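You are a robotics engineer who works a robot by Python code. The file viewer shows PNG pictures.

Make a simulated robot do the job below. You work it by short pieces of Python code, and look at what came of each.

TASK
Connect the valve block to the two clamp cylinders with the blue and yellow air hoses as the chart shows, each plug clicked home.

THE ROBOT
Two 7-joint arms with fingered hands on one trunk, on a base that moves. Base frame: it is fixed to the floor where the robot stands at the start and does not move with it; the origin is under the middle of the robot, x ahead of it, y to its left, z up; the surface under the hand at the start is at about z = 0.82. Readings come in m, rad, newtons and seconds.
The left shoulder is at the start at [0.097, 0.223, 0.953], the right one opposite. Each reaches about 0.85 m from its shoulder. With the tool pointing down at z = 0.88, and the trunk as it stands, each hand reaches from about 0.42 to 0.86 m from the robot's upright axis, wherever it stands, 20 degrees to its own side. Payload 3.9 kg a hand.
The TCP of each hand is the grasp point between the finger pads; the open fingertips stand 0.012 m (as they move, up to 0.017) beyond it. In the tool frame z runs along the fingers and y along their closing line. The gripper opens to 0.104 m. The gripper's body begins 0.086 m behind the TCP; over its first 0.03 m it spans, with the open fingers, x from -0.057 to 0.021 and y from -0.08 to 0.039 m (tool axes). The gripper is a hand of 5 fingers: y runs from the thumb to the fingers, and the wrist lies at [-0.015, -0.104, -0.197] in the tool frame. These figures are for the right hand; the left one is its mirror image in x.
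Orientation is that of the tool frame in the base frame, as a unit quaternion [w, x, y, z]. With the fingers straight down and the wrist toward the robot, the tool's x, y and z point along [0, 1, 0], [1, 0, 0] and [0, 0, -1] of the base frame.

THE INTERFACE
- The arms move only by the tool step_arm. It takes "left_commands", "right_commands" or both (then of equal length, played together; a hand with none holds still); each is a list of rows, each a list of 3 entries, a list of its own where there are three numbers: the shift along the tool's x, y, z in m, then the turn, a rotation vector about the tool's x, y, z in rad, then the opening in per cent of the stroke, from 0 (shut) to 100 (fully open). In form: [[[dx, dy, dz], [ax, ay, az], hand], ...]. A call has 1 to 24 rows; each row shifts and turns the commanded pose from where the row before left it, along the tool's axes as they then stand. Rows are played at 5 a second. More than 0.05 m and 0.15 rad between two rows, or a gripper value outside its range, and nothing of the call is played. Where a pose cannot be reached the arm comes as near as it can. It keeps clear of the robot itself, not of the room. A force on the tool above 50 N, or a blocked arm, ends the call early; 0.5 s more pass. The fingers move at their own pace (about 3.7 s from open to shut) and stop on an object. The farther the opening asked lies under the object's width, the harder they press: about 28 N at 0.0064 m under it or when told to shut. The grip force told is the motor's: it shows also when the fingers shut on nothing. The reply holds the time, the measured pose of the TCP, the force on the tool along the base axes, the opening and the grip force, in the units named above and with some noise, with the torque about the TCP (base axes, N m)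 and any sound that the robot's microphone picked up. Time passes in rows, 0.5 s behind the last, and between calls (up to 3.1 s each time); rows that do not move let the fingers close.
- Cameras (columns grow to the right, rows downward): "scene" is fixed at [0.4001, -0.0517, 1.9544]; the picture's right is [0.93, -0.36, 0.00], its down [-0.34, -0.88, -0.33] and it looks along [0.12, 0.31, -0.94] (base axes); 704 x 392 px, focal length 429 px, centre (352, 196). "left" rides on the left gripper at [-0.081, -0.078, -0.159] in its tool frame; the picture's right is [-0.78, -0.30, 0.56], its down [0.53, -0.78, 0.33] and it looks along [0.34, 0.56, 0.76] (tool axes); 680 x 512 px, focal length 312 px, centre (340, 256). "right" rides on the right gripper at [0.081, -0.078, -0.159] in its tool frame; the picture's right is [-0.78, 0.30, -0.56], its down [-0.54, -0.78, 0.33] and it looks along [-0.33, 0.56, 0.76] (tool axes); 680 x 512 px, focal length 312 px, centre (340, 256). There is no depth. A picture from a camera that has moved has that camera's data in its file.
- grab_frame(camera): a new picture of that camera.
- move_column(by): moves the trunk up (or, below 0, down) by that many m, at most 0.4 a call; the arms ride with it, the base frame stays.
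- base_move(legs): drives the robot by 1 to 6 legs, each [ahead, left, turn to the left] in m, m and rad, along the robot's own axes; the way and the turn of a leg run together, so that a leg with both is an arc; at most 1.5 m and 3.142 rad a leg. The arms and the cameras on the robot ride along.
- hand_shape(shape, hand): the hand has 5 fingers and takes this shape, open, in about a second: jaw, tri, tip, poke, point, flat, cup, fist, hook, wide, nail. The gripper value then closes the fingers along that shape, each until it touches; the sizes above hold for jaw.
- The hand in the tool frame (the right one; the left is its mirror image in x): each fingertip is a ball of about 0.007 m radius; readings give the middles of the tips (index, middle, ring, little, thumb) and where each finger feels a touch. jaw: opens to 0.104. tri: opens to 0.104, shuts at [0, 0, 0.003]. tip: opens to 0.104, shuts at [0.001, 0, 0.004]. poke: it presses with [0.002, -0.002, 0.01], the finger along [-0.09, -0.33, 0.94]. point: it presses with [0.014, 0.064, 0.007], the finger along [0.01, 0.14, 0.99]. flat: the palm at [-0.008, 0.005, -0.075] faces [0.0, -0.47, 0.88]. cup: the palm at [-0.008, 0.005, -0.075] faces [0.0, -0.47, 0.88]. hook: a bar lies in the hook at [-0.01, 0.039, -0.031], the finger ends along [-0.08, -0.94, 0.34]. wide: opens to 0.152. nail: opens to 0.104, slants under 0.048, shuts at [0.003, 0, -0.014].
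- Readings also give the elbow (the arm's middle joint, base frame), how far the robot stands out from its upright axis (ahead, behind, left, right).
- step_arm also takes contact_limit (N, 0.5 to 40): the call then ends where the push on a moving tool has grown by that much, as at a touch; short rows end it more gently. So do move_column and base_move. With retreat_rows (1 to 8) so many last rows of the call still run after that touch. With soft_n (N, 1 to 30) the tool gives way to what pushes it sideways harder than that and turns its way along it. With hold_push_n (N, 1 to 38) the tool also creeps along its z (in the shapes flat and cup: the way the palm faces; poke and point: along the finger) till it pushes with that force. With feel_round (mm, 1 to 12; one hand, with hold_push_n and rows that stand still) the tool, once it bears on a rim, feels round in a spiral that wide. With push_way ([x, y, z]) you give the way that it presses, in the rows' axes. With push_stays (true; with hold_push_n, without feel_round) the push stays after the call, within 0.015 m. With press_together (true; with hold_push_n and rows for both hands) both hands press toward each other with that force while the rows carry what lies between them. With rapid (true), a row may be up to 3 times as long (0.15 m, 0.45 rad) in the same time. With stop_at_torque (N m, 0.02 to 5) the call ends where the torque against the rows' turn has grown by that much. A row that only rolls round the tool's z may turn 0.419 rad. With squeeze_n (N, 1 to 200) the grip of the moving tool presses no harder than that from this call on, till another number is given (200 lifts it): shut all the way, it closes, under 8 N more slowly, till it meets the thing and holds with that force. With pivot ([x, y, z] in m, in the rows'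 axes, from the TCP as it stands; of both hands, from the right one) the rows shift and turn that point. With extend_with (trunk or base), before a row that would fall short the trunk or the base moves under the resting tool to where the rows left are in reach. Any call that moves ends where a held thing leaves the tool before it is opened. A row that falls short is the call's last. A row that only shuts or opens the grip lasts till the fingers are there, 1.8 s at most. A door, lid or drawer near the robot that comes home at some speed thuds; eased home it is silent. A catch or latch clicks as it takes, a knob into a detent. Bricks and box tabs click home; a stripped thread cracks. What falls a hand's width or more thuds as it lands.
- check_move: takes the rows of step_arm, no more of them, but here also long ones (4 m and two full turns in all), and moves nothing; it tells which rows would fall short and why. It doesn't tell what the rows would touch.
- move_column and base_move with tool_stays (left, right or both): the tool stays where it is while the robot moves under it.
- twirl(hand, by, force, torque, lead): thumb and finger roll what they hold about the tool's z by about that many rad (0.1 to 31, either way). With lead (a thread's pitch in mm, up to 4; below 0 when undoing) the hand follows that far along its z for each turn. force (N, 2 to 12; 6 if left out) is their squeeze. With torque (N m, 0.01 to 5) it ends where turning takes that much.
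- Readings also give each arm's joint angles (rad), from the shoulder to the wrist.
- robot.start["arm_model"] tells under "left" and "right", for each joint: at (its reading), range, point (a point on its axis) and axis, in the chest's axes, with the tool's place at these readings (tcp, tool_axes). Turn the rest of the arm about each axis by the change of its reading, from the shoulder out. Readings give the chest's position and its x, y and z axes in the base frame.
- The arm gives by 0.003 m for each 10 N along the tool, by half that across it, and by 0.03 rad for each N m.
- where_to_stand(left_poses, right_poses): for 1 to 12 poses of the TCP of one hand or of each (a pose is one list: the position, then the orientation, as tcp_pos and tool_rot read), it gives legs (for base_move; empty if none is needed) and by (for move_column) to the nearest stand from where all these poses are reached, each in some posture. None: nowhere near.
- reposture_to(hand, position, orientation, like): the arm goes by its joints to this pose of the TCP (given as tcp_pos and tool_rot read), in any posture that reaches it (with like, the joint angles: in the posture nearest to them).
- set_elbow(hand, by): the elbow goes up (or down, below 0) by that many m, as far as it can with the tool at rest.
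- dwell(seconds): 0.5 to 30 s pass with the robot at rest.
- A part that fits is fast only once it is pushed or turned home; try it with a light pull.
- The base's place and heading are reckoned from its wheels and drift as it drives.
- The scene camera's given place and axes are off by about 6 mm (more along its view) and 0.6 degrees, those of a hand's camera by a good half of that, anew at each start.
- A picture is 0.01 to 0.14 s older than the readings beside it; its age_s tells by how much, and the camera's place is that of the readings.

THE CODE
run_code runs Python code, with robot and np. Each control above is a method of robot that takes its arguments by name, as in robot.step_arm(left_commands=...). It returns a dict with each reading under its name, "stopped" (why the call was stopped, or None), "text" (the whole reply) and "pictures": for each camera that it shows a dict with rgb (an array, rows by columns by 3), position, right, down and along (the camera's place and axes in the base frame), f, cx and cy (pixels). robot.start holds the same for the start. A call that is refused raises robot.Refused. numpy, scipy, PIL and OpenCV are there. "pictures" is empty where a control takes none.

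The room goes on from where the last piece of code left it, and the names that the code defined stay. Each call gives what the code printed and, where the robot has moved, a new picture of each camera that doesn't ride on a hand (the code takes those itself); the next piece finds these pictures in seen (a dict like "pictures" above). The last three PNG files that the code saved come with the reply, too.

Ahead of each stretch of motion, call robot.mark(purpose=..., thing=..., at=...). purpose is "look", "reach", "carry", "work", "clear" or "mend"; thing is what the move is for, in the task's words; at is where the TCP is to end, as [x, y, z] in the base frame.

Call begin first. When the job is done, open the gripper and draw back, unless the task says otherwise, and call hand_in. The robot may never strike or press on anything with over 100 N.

Request:
begin()

```text
The code runs in /workdir/runs/start0.
time: 0.0
left_tcp_pos: [0.2853, 0.3849, 1.1299]
left_tool_rot: [0.0, 0.707, 0.707, -0.001]
left_force: [-0.4, -0.4, 0.6]
left_ft_torque: [0.02, -0.01, -0.04]
left_width: 0.1038
left_grip_force: 0.0
left_shape: jaw
left_fingertips: [[-0.0059, 0.0581, 0.0025], [0.0105, 0.059, 0.0036], [0.0279, 0.0601, 0.0002], [0.0433, 0.0573, -0.0195], [-0.0006, -0.0594, 0.002]]
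left_joint angles: [1.014, 2.161, 0.311, 1.812, 2.239, -1.735, 0.375]
left_elbow: [-0.0106, 0.4921, 1.1066]
right_tcp_pos: [0.4344, 0.0352, 1.1411]
right_tool_rot: [-0.001, 0.707, 0.707, 0.0]
right_force: [0.1, 0.0, 0.2]
right_ft_torque: [-0.01, -0.01, -0.02]
right_width: 0.1035
right_grip_force: 0.1
right_shape: jaw
right_fingertips: [[0.0057, 0.0583, 0.0037], [-0.0112, 0.0589, 0.0032], [-0.0285, 0.0595, 0.0004], [-0.0427, 0.0573, -0.0191], [-0.0005, -0.0589, 0.0024]]
right_joint angles: [2.649, 0.119, -1.187, 1.384, -1.52, 1.981, -1.843]
right_elbow: [0.3285, -0.2423, 1.1866]
trunk travel left (down, up): [-0.094, 0.298]
robot x, y, heading: [0.0005, 0.0001, -0.004]
stands out: [0.512, 0.448, 0.571, 0.314]
chest position: [0.0613, 0.0023, 0.9645]
chest axes: [[0.9511, -0.0006, -0.309], [0.0, 1.0, -0.0019], [0.309, 0.0018, 0.9511]]
at 0 s; pictures: scene
```

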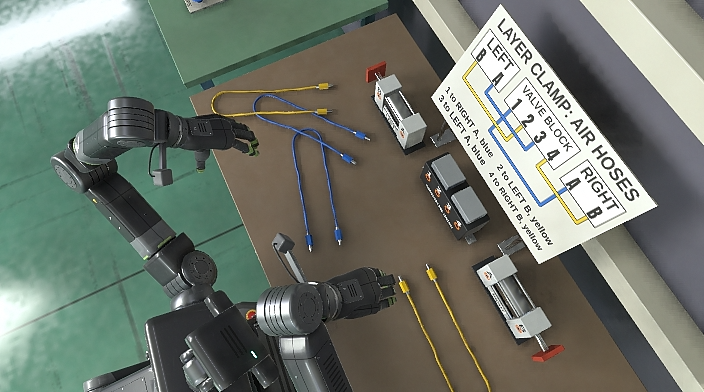

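```python
from PIL import Image
import numpy as np, json
print(robot.start.keys())
print(robot.start['pictures'].keys())
def save(p,name,scale=1,crop=None):
    im=Image.fromarray(np.asarray(p['rgb']).astype(np.uint8))
    if crop: im=im.crop(crop)
    if scale!=1: im=im.resize((int(im.width*scale),int(im.height*scale)),Image.LANCZOS)
    im.save(name)
P={}
for c in ['scene','left','right']:
    r=robot.grab_frame(camera=c)
    P[c]=r['pictures'][c]
    print({k:v for k,v in P[c].items() if k!='rgb'})
save(P['scene'],'s.png',2.5); save(P['left'],'l.png',2); save(P['right'],'r.png',2)
print(robot.start['arm_model'])
print(r['text'])
```

```text
dict_keys(['stopped', 'text', 'time', 'left_tcp_pos', 'left_tool_rot', 'left_force', 'left_ft_torque', 'left_width', 'left_grip_force', 'left_shape', 'left_fingertips', 'left_joint angles', 'left_elbow', 'right_tcp_pos', 'right_tool_rot', 'right_force', 'right_ft_torque', 'right_width', 'right_grip_force', 'right_shape', 'right_fingertips', 'right_joint angles', 'right_elbow', 'trunk travel left (down, up)', 'robot x, y, heading', 'stands out', 'chest position', 'chest axes', 'pictures', 'arm_model'])
dict_keys(['scene', 'right', 'left'])
{'position': array([ 0.4001, -0.0517,  1.9544]), 'right': array([ 0.9323, -0.3616,  0.    ]), 'down': array([-0.3414, -0.8804, -0.3292]), 'along': array([ 0.1191,  0.307 , -0.9442]), 'f': 428.8, 'cx': 352.0, 'cy': 196.0, 'age_s': 0.089}
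{'position': array([0.2062, 0.3034, 1.2873]), 'right': array([-0.2978, -0.7771, -0.5546]), 'down': array([-0.7779,  0.5343, -0.331 ]), 'along': array([ 0.5534,  0.3329, -0.7635]), 'f': 311.6, 'cx': 340.0, 'cy': 256.0, 'age_s': 0.073}
{'position': array([0.357 , 0.1161, 1.299 ]), 'right': array([ 0.2968, -0.7757,  0.557 ]), 'down': array([-0.7779, -0.5347, -0.3302]), 'along': array([ 0.554 , -0.3353, -0.762 ]), 'f': 311.6, 'cx': 340.0, 'cy': 256.0, 'age_s': 0.097}
{'left': {'at': [1.01316, 2.16072, 0.3098, 1.81078, 2.23873, -1.73521, 0.37594], 'range': [[-1.15192, 2.96706], [-0.40143, 2.56563], [-2.56563, 2.56563], [0.03491, 2.51327], [-2.86234, 2.86234], [-2.00713, 2.00713], [-3.00197, 3.00197]], 'point': [[0.0387, 0.1517, 0.0006], [0.0387, 0.2213, 0.0008], [-0.0078, 0.3028, 0.0298], [-0.1104, 0.4898, 0.1164], [-0.0803, 0.4699, 0.2084], [0.0004, 0.3952, 0.3821], [0.0454, 0.3953, 0.3506]], 'axis': [[0.0006, -1.0, -0.0018], [0.5283, -0.0012, 0.8491], [0.4728, -0.8302, -0.2954], [0.8327, 0.5306, -0.1582], [-0.3922, 0.3636, -0.8449], [-0.209, -0.9298, -0.3031], [-0.8195, -0.0026, 0.5731]], 'slides': [False, False, False, False, False, False, False], 'tcp': [0.1608, 0.3808, 0.2268], 'tool_axes': [[-0.0015, 1.0, 0.0024], [0.9509, 0.0006, 0.3096], [0.3096, 0.0027, -0.9509]]}, 'right': {'at': [2.64941, 0.11938, -1.18752, 1.38352, -1.52053, 1.9813, -1.84342], 'range': [[-1.15192, 2.96706], [-0.40143, 2.56563], [-2.56563, 2.56563], [0.03491, 2.51327], [-2.86234, 2.86234], [-2.00713, 2.00713], [-3.00197, 3.00197]], 'point': [[0.0389, -0.1553, 0.0001], [0.039, -0.2248, 0.0], [0.085, -0.2367, 0.086], [0.1868, -0.2459, 0.2922], [0.1791, -0.1663, 0.3504], [0.1408, 0.015, 0.4395], [0.1858, 0.0151, 0.4079]], 'axis': [[0.0006, -1.0, -0.0018], [0.8818, 0.0014, -0.4717], [0.4684, -0.1203, 0.8753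], [-0.8385, -0.3726, 0.3975], [-0.1862, 0.8817, 0.4336], [-0.5535, 0.2705, -0.7877], [0.8186, 0.0026, -0.5743]], 'slides': [False, False, False, False, False, False, False], 'tcp': [0.3009, 0.0306, 0.2841], 'tool_axes': [[-0.0014, 1.0, 0.0026], [0.9513, 0.0005, 0.3082], [0.3082, 0.0029, -0.9513]]}}
taken
at 0 s; pictures: s.png, l.png, r.png
```

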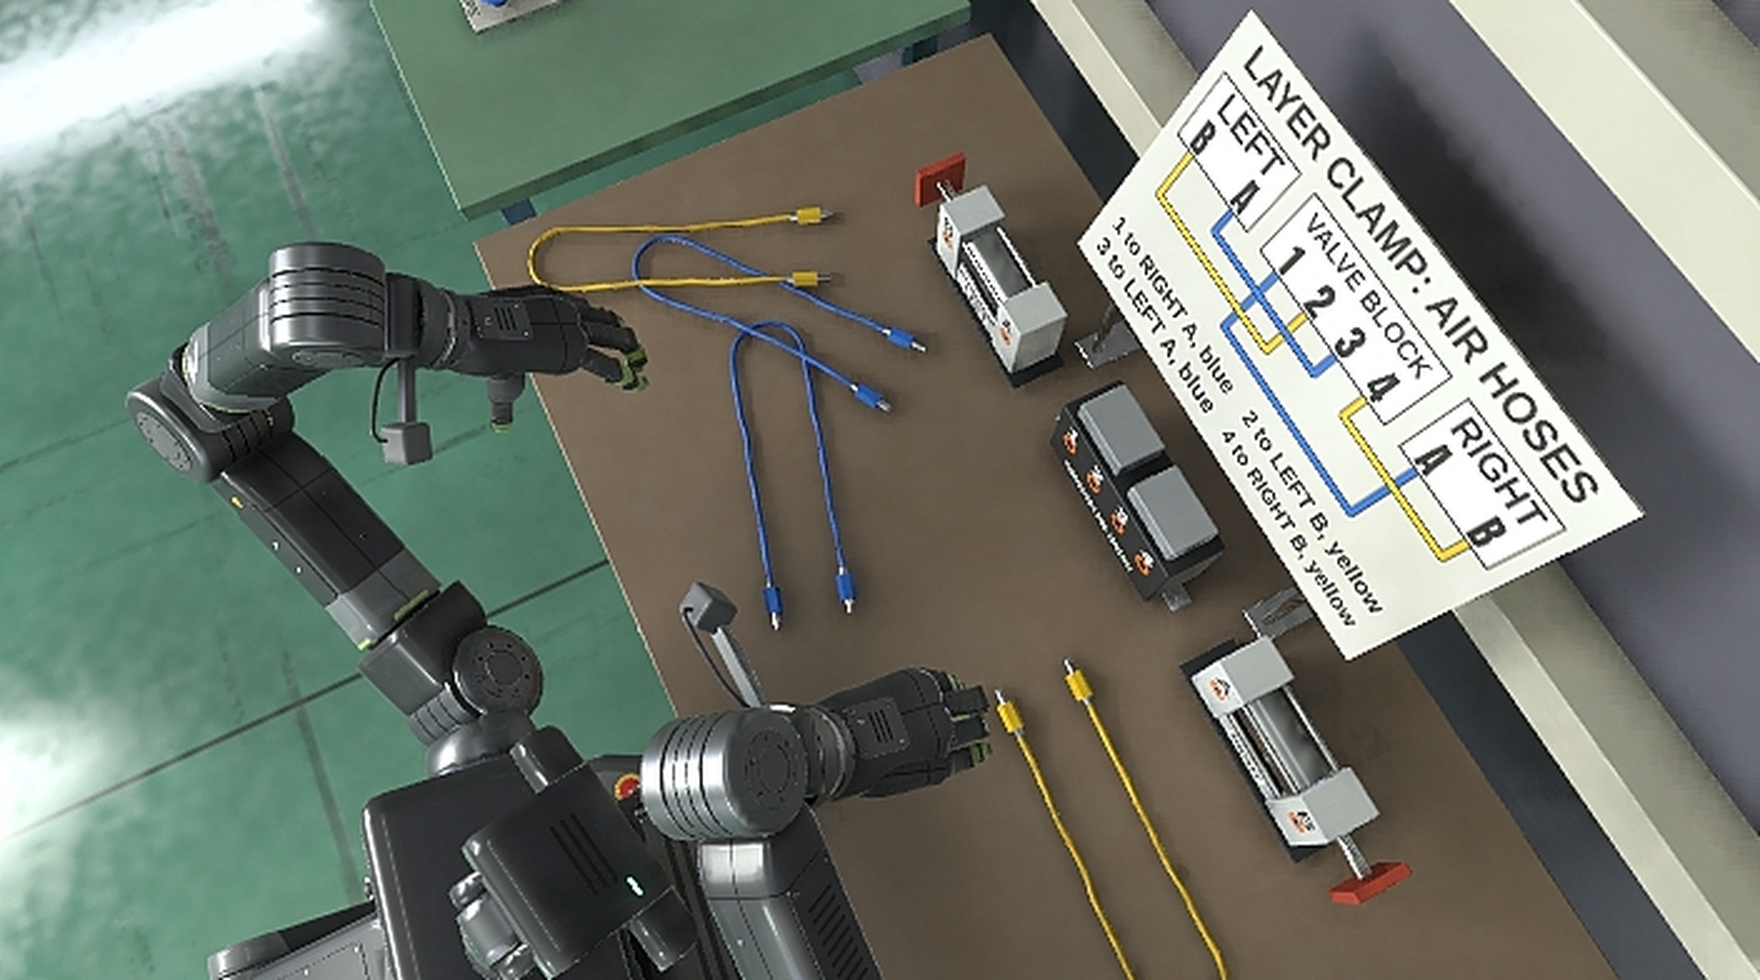

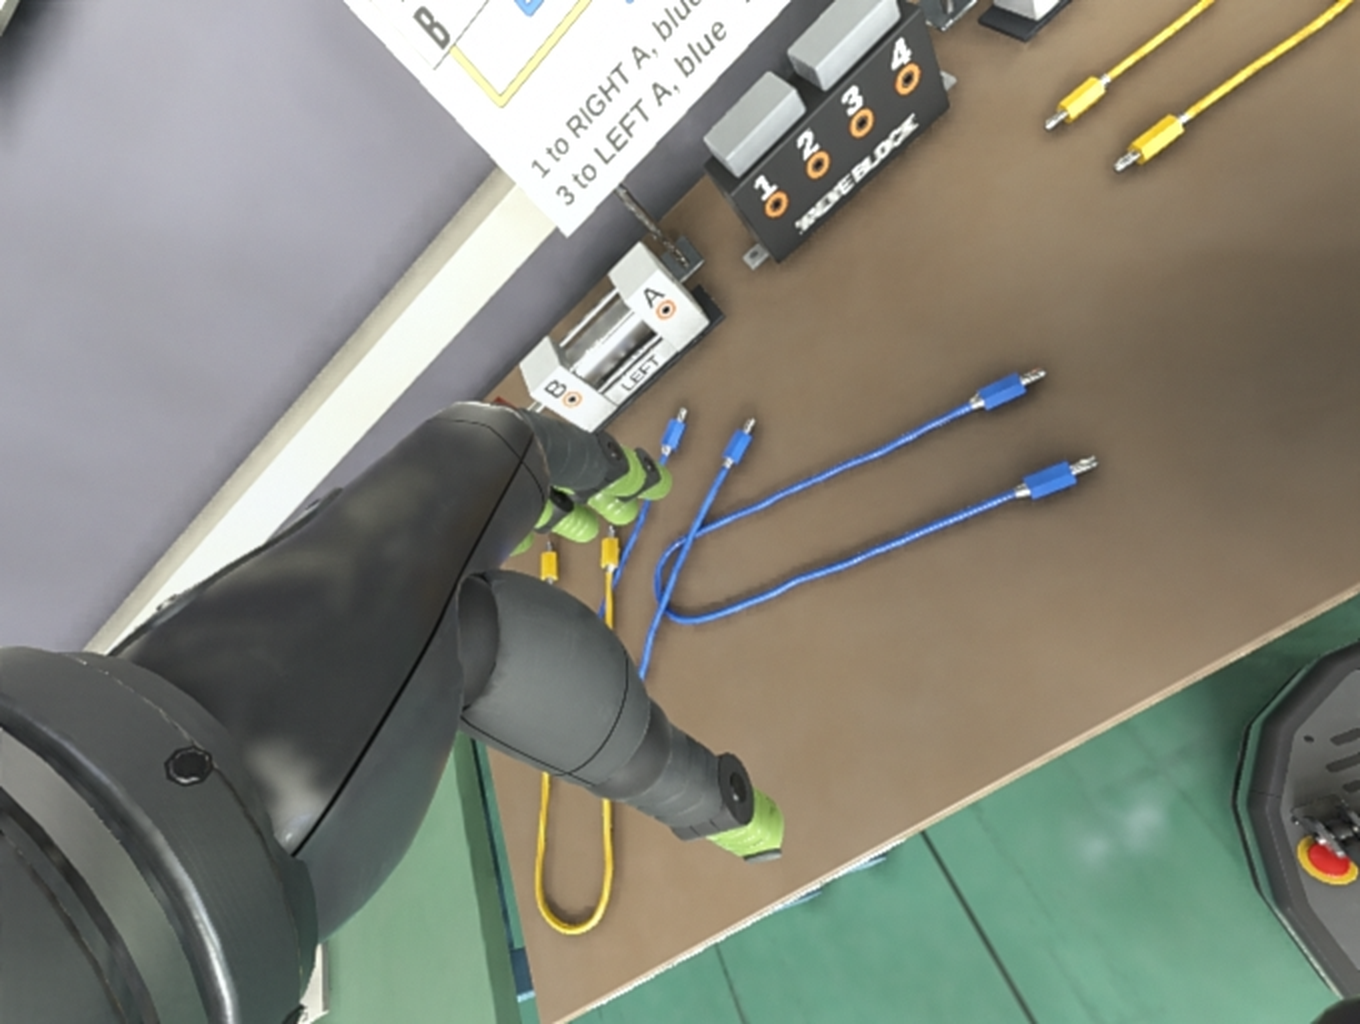

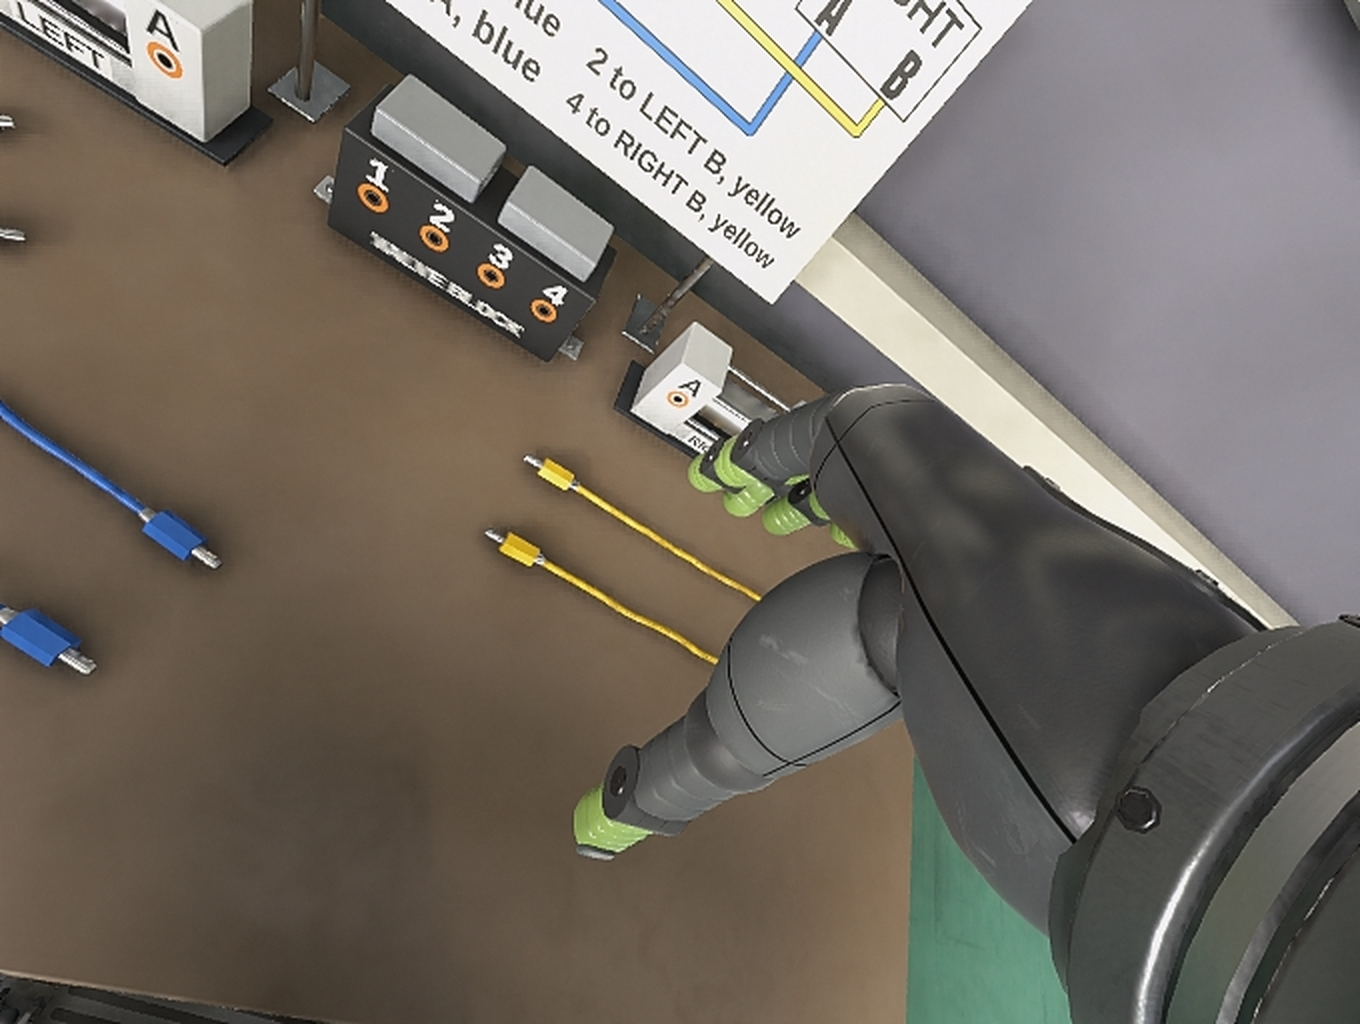

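```python
def grab(c,n=4):
    acc=None
    for i in range(n):
        p=robot.grab_frame(camera=c)['pictures'][c]
        a=np.asarray(p['rgb']).astype(float)
        acc=a if acc is None else acc+a
    p=dict(p); p['rgb']=(acc/n).round().astype(np.uint8)
    return p
from PIL import ImageDraw
def zoom(p,box,name,s=8,grid=10,marks=()):
    im=Image.fromarray(p['rgb']).crop(box).resize(((box[2]-box[0])*s,(box[3]-box[1])*s),Image.BICUBIC)
    d=ImageDraw.Draw(im)
    if grid:
        for x in range((box[0]//grid+1)*grid,box[2],grid):
            d.line([((x-box[0])*s,0),((x-box[0])*s,8)],fill=(255,0,255)); d.text(((x-box[0])*s+2,8),str(x),fill=(255,0,255))
        for y in range((box[1]//grid+1)*grid,box[3],grid):
            d.line([(0,(y-box[1])*s),(8,(y-box[1])*s)],fill=(255,0,255)); d.text((10,(y-box[1])*s-4),str(y),fill=(255,0,255))
    for m in marks:
        u,v=(m[0]-box[0])*s,(m[1]-box[1])*s
        d.line([(u-5,v),(u+5,v)],fill=(255,0,0)); d.line([(u,v-5),(u,v+5)],fill=(255,0,0))
    im.save(name)
P0={c:grab(c,8) for c in ['scene','left','right']}
zoom(P0['scene'],(290,50,510,260),'a.png',6)
zoom(P0['left'],(240,0,500,260),'b.png',5)
zoom(P0['right'],(40,0,380,300),'c.png',4)
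```

```text
at 0 s; pictures: a.png, b.png, c.png
```

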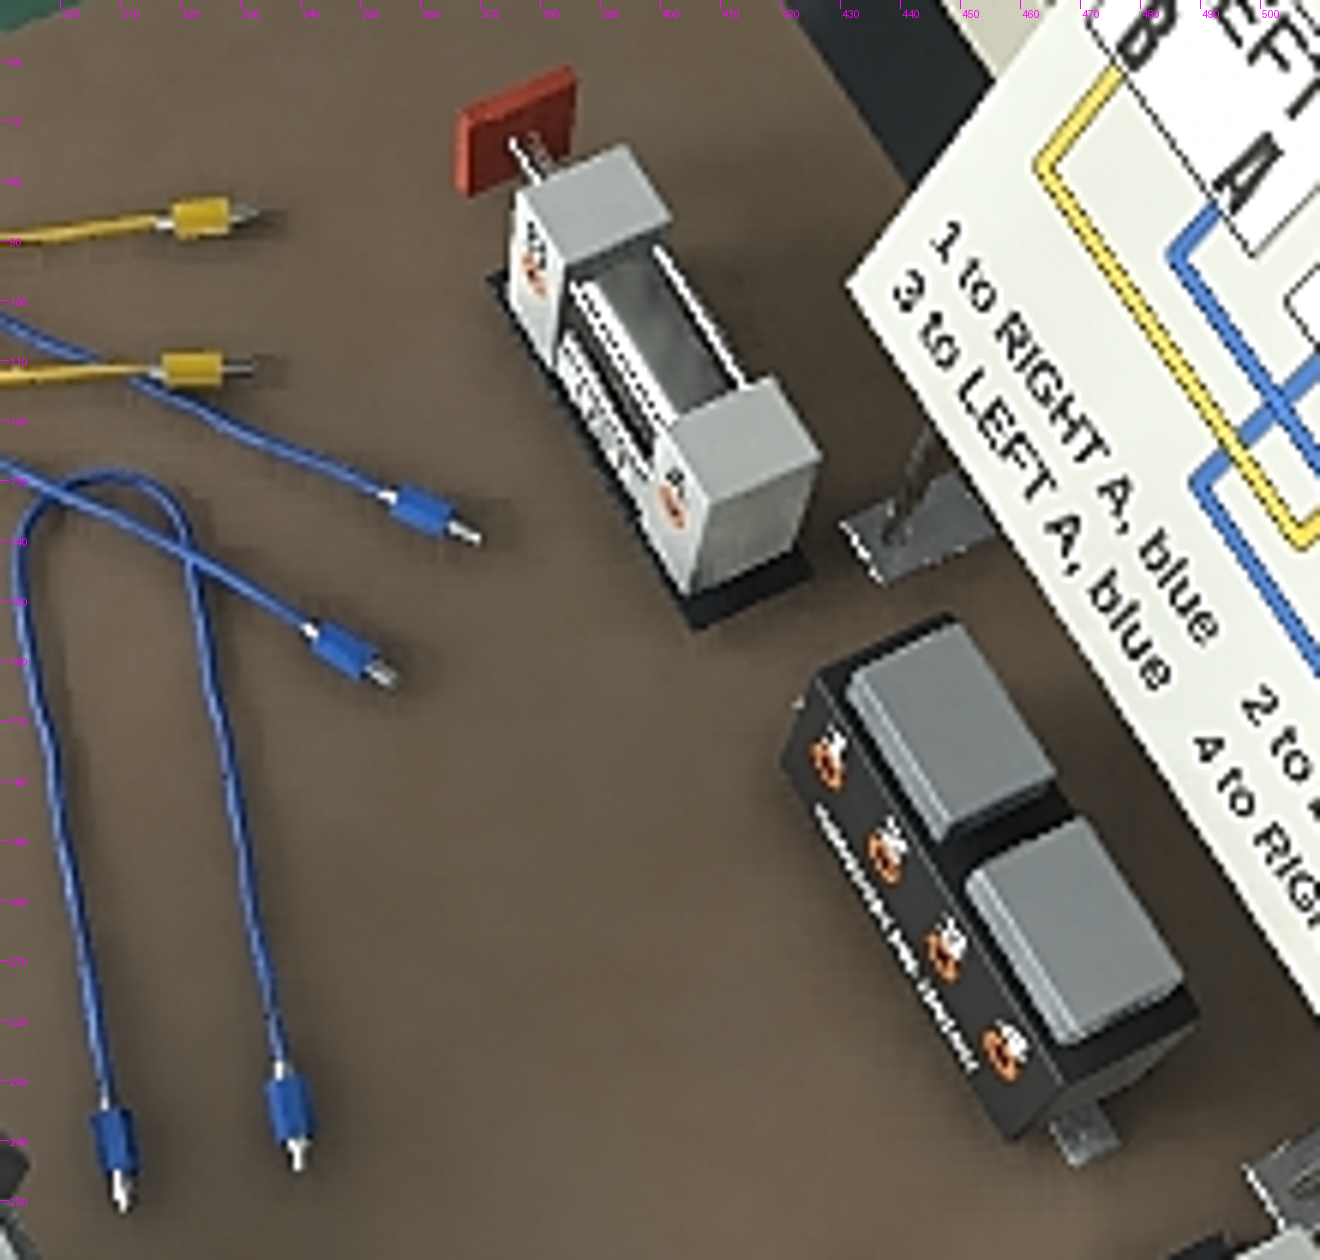

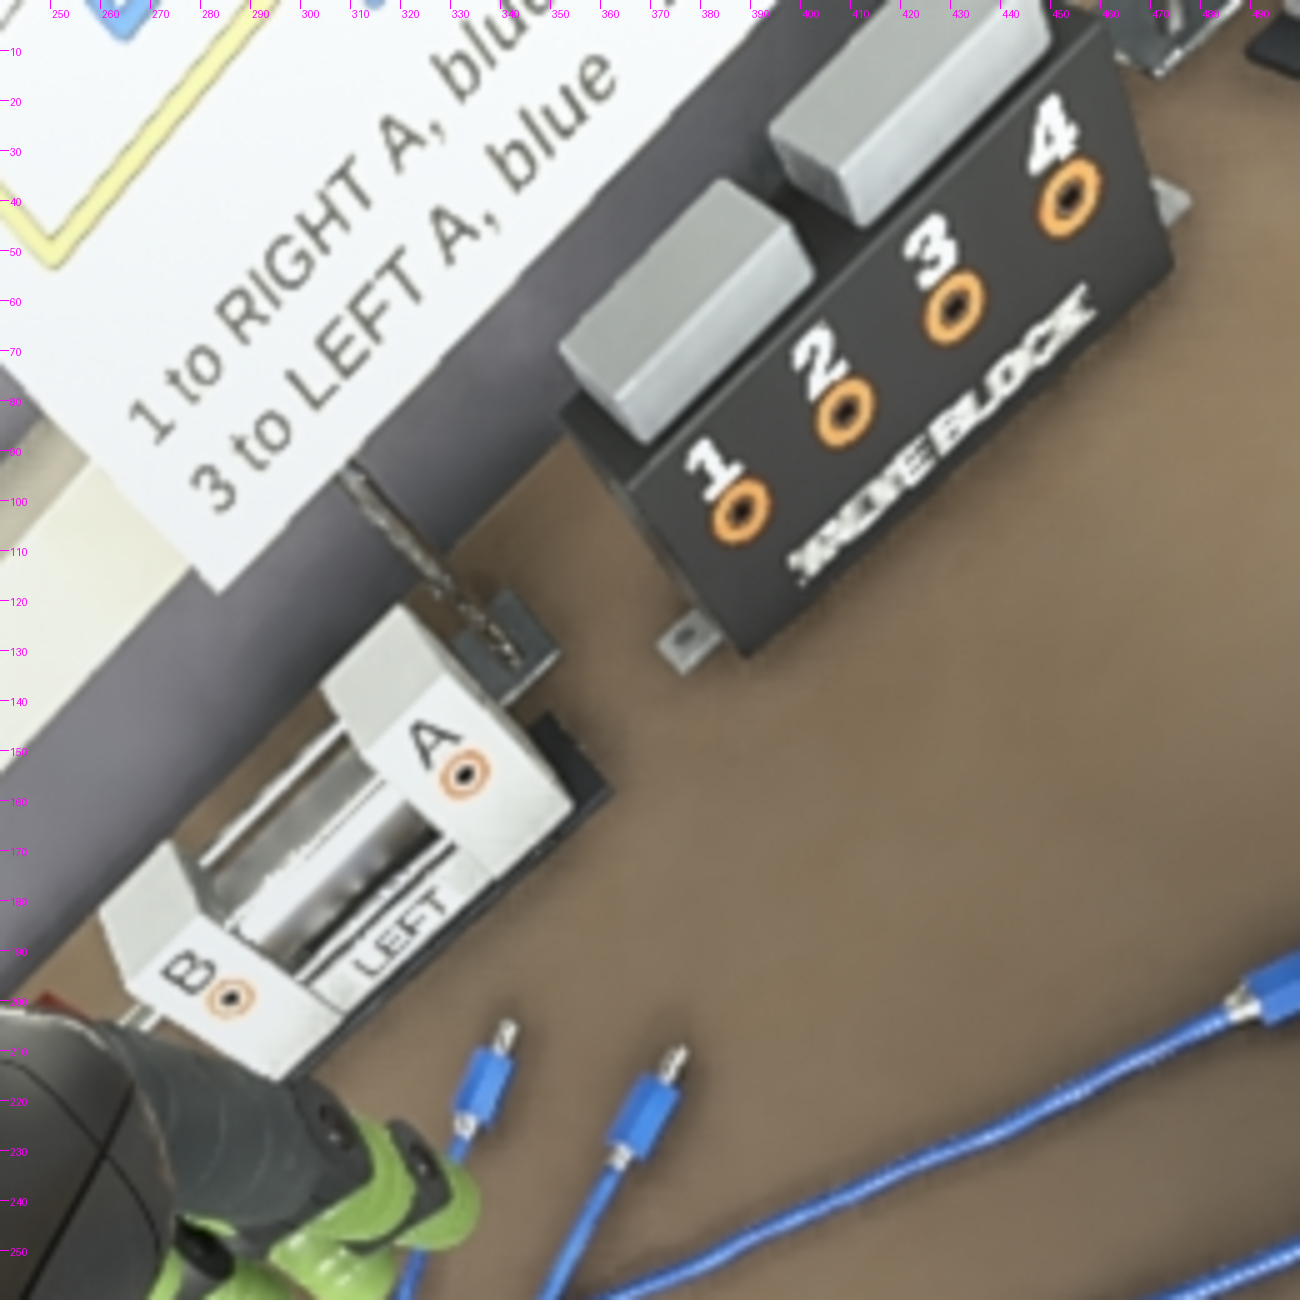

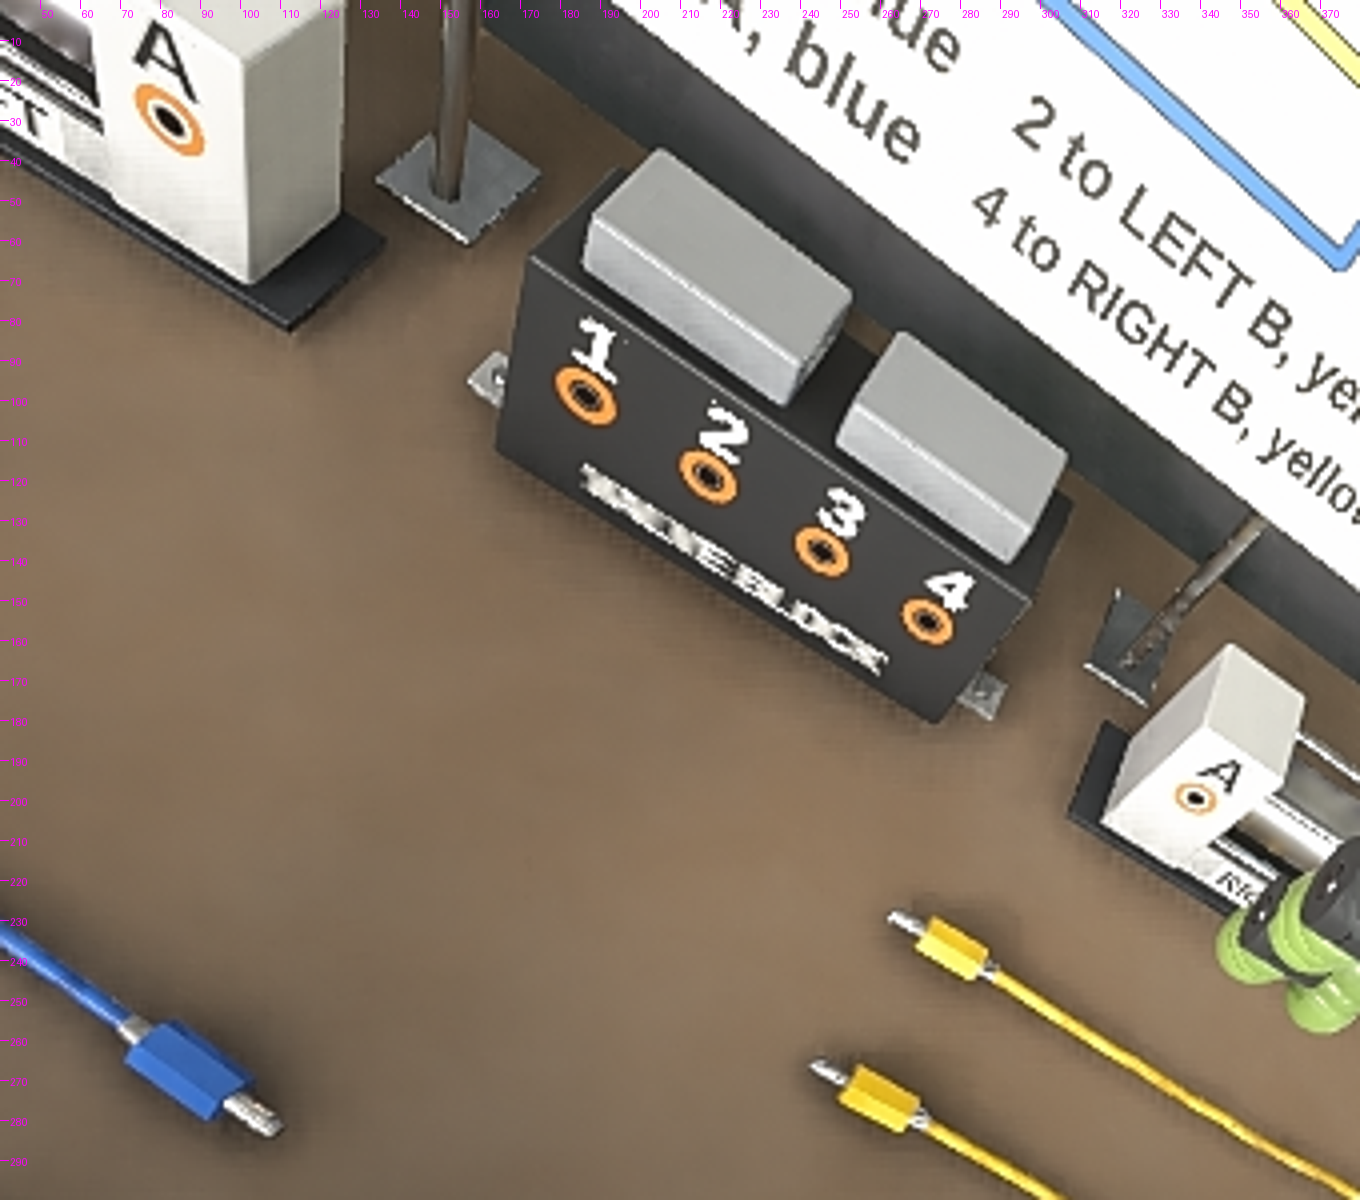

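```python
np.set_printoptions(precision=4,suppress=True,linewidth=160)
def ray(p,uv):
    d=np.array(p['along'])+np.array(p['right'])*(uv[0]-p['cx'])/p['f']+np.array(p['down'])*(uv[1]-p['cy'])/p['f']
    return np.array(p['position']),d/np.linalg.norm(d)
def proj(p,X):
    v=np.array(X)-np.array(p['position']); z=v@np.array(p['along'])
    return np.array([p['cx']+p['f']*(v@np.array(p['right']))/z,p['cy']+p['f']*(v@np.array(p['down']))/z])
def onz(p,uv,z):
    o,d=ray(p,uv); return o+d*(z-o[2])/d[2]
def tri(obs):
    A=np.zeros((3,3));b=np.zeros(3)
    for p,uv in obs:
        o,d=ray(p,uv);M=np.eye(3)-np.outer(d,d);A+=M;b+=M@o
    X=np.linalg.solve(A,b)
    return X,[np.round(proj(p,X)-uv,1) for p,uv in obs]
S,L,R_=P0['scene'],P0['left'],P0['right']
a=lambda x,y:(290+x/6,50+y/6); b=lambda x,y:(240+x/5,y/5); c=lambda x,y:(40+x/4,y/4)
obs={
'1':dict(s=a(828,768),l=b(741,511),r=c(586,396)),
'2':dict(s=a(885,860),l=b(845,412),r=c(708,476)),
'3':dict(s=a(943,956),l=b(954,306),r=c(822,551)),
'4':dict(s=a(1003,1056),l=b(1070,197),r=c(927,621)),
'LA':dict(s=a(672,507),l=b(465,775),r=c(170,121)),
'LB':dict(s=a(535,272),l=b(231,998)),
'RA':dict(s=(1219/2.5,690/2.5),r=c(1195,798)),
'vb_tl':dict(s=a(820,670),l=b(627,487),r=c(529,257)),
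'vb_tr':dict(s=a(1065,1082),l=b(1100,26),r=c(1029,600)),
'vb_bl':dict(s=a(782,762),l=b(747,659),r=c(496,449)),
'vb_br':dict(s=a(1012,1140),l=b(1174,266),r=c(935,722)),
'lc_base':dict(s=a(697,631),l=b(612,792),r=c(290,332)),
'lc_top':dict(s=a(711,497),l=b(444,676),r=c(243,62)),
'b1_tip':dict(s=a(299,1170),l=(1044/2,373/2),r=c(280,1129)),
'b2_tip':dict(s=a(124,1211),l=(1096/2,461/2),r=(94/2,668/2)),
'y1_tip':dict(s=(1066/2.5,659/2.5),l=(1046/2,126/2),r=c(889,914)),
'y2_tip':dict(s=(999/2.5,690/2.5),l=(1116/2,168/2),r=c(811,1064)),
}
cam=dict(s=S,l=L,r=R_)
for k,o in obs.items():
    X,e=tri([(cam[cc],uv) for cc,uv in o.items()]); 
    X2=tri([(cam[cc],uv) for cc,uv in o.items() if cc!='s'])[0] if len(o)==3 else None
    print(k,X,e,X2)
zoom(P0['scene'],(380,220,600,392),'a.png',6)
zoom(P0['left'],(460,0,680,270),'b.png',5)
zoom(P0['right'],(0,230,130,360),'c.png',9)
```

```text
1 [0.7481 0.2725 0.8717] [array([0.4, 0.4]), array([-0.4, -0.5]), array([-1.3,  0. ])] [0.7529 0.2725 0.8674]
2 [0.753  0.2226 0.872 ] [array([0.3, 0.6]), array([-0.5, -0.4]), array([-1.2, -0.1])] [0.7577 0.2218 0.8677]
3 [0.7572 0.1721 0.8732] [array([0.3, 0.6]), array([-0.4, -0.4]), array([-1.1, -0.4])] [0.7622 0.1709 0.8687]
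4 [0.7618 0.1217 0.8732] [array([0.2, 0.6]), array([-0.4, -0.4]), array([-0.9, -0.3])] [0.7664 0.1201 0.869 ]
LA [0.7355 0.4193 0.8697] [array([0.5, 0.4]), array([-0.7, -0.4]), array([-1.7,  0.3])] [0.7398 0.4202 0.8659]
LB [0.7243 0.5624 0.8658] [array([0.2, 0.6]), array([-0.8,  0.3])] None
RA [ 0.7741 -0.0231  0.877 ] [array([-0.1,  0.8]), array([-0.4, -1.1])] None
vb_tl [0.7507 0.3031 0.9114] [array([0.3, 0.8]), array([-0.7,  0. ]), array([-1. , -0.6])] [0.752  0.3022 0.91  ]
vb_tr [0.7671 0.0945 0.9147] [array([0.4, 1. ]), array([-0.2, -1.1]), array([-1.9, -0.7])] [0.7782 0.0906 0.9057]
vb_bl [0.7484 0.3015 0.8111] [array([0.4, 0.3]), array([-0.5, -0.4]), array([-1.2,  0.2])] [0.7532 0.3017 0.8063]
vb_br [0.7674 0.0932 0.8144] [array([0.1, 1. ]), array([-0.9, -0.4]), array([-1. , -0.3])] [0.7718 0.0907 0.8093]
lc_base [0.7383 0.3794 0.8088] [array([0.3, 0.5]), array([-0.7, -0.2]), array([-1.,  0.])] [0.7407 0.3793 0.8062]
lc_top [0.7423 0.3994 0.9081] [array([0.8, 0.9]), array([-0.9, -0.3]), array([-2.6, -0.6])] [0.7478 0.3999 0.9035]
b1_tip [0.4618 0.1944 0.8233] [array([0.4, 1.2]), array([-1.6, -0.7]), array([-2.8,  0.4])] [0.4642 0.1925 0.8164]
b2_tip [0.3832 0.2075 0.8222] [array([0.4, 0.4]), array([-1. , -0.4]), array([-2. ,  1.1])] [0.3843 0.2068 0.8185]
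y1_tip [0.6564 0.0661 0.8249] [array([-0.1,  0.8]), array([-0.3,  0. ]), array([-0.4, -0.9])] [0.6567 0.0649 0.8237]
y2_tip [0.5773 0.0619 0.8238] [array([-0.2,  0.8]), array([-0.5,  0. ]), array([-0.3, -1. ])] [0.5768 0.0609 0.8231]
at 0 s; pictures: a.png, b.png, c.png
```

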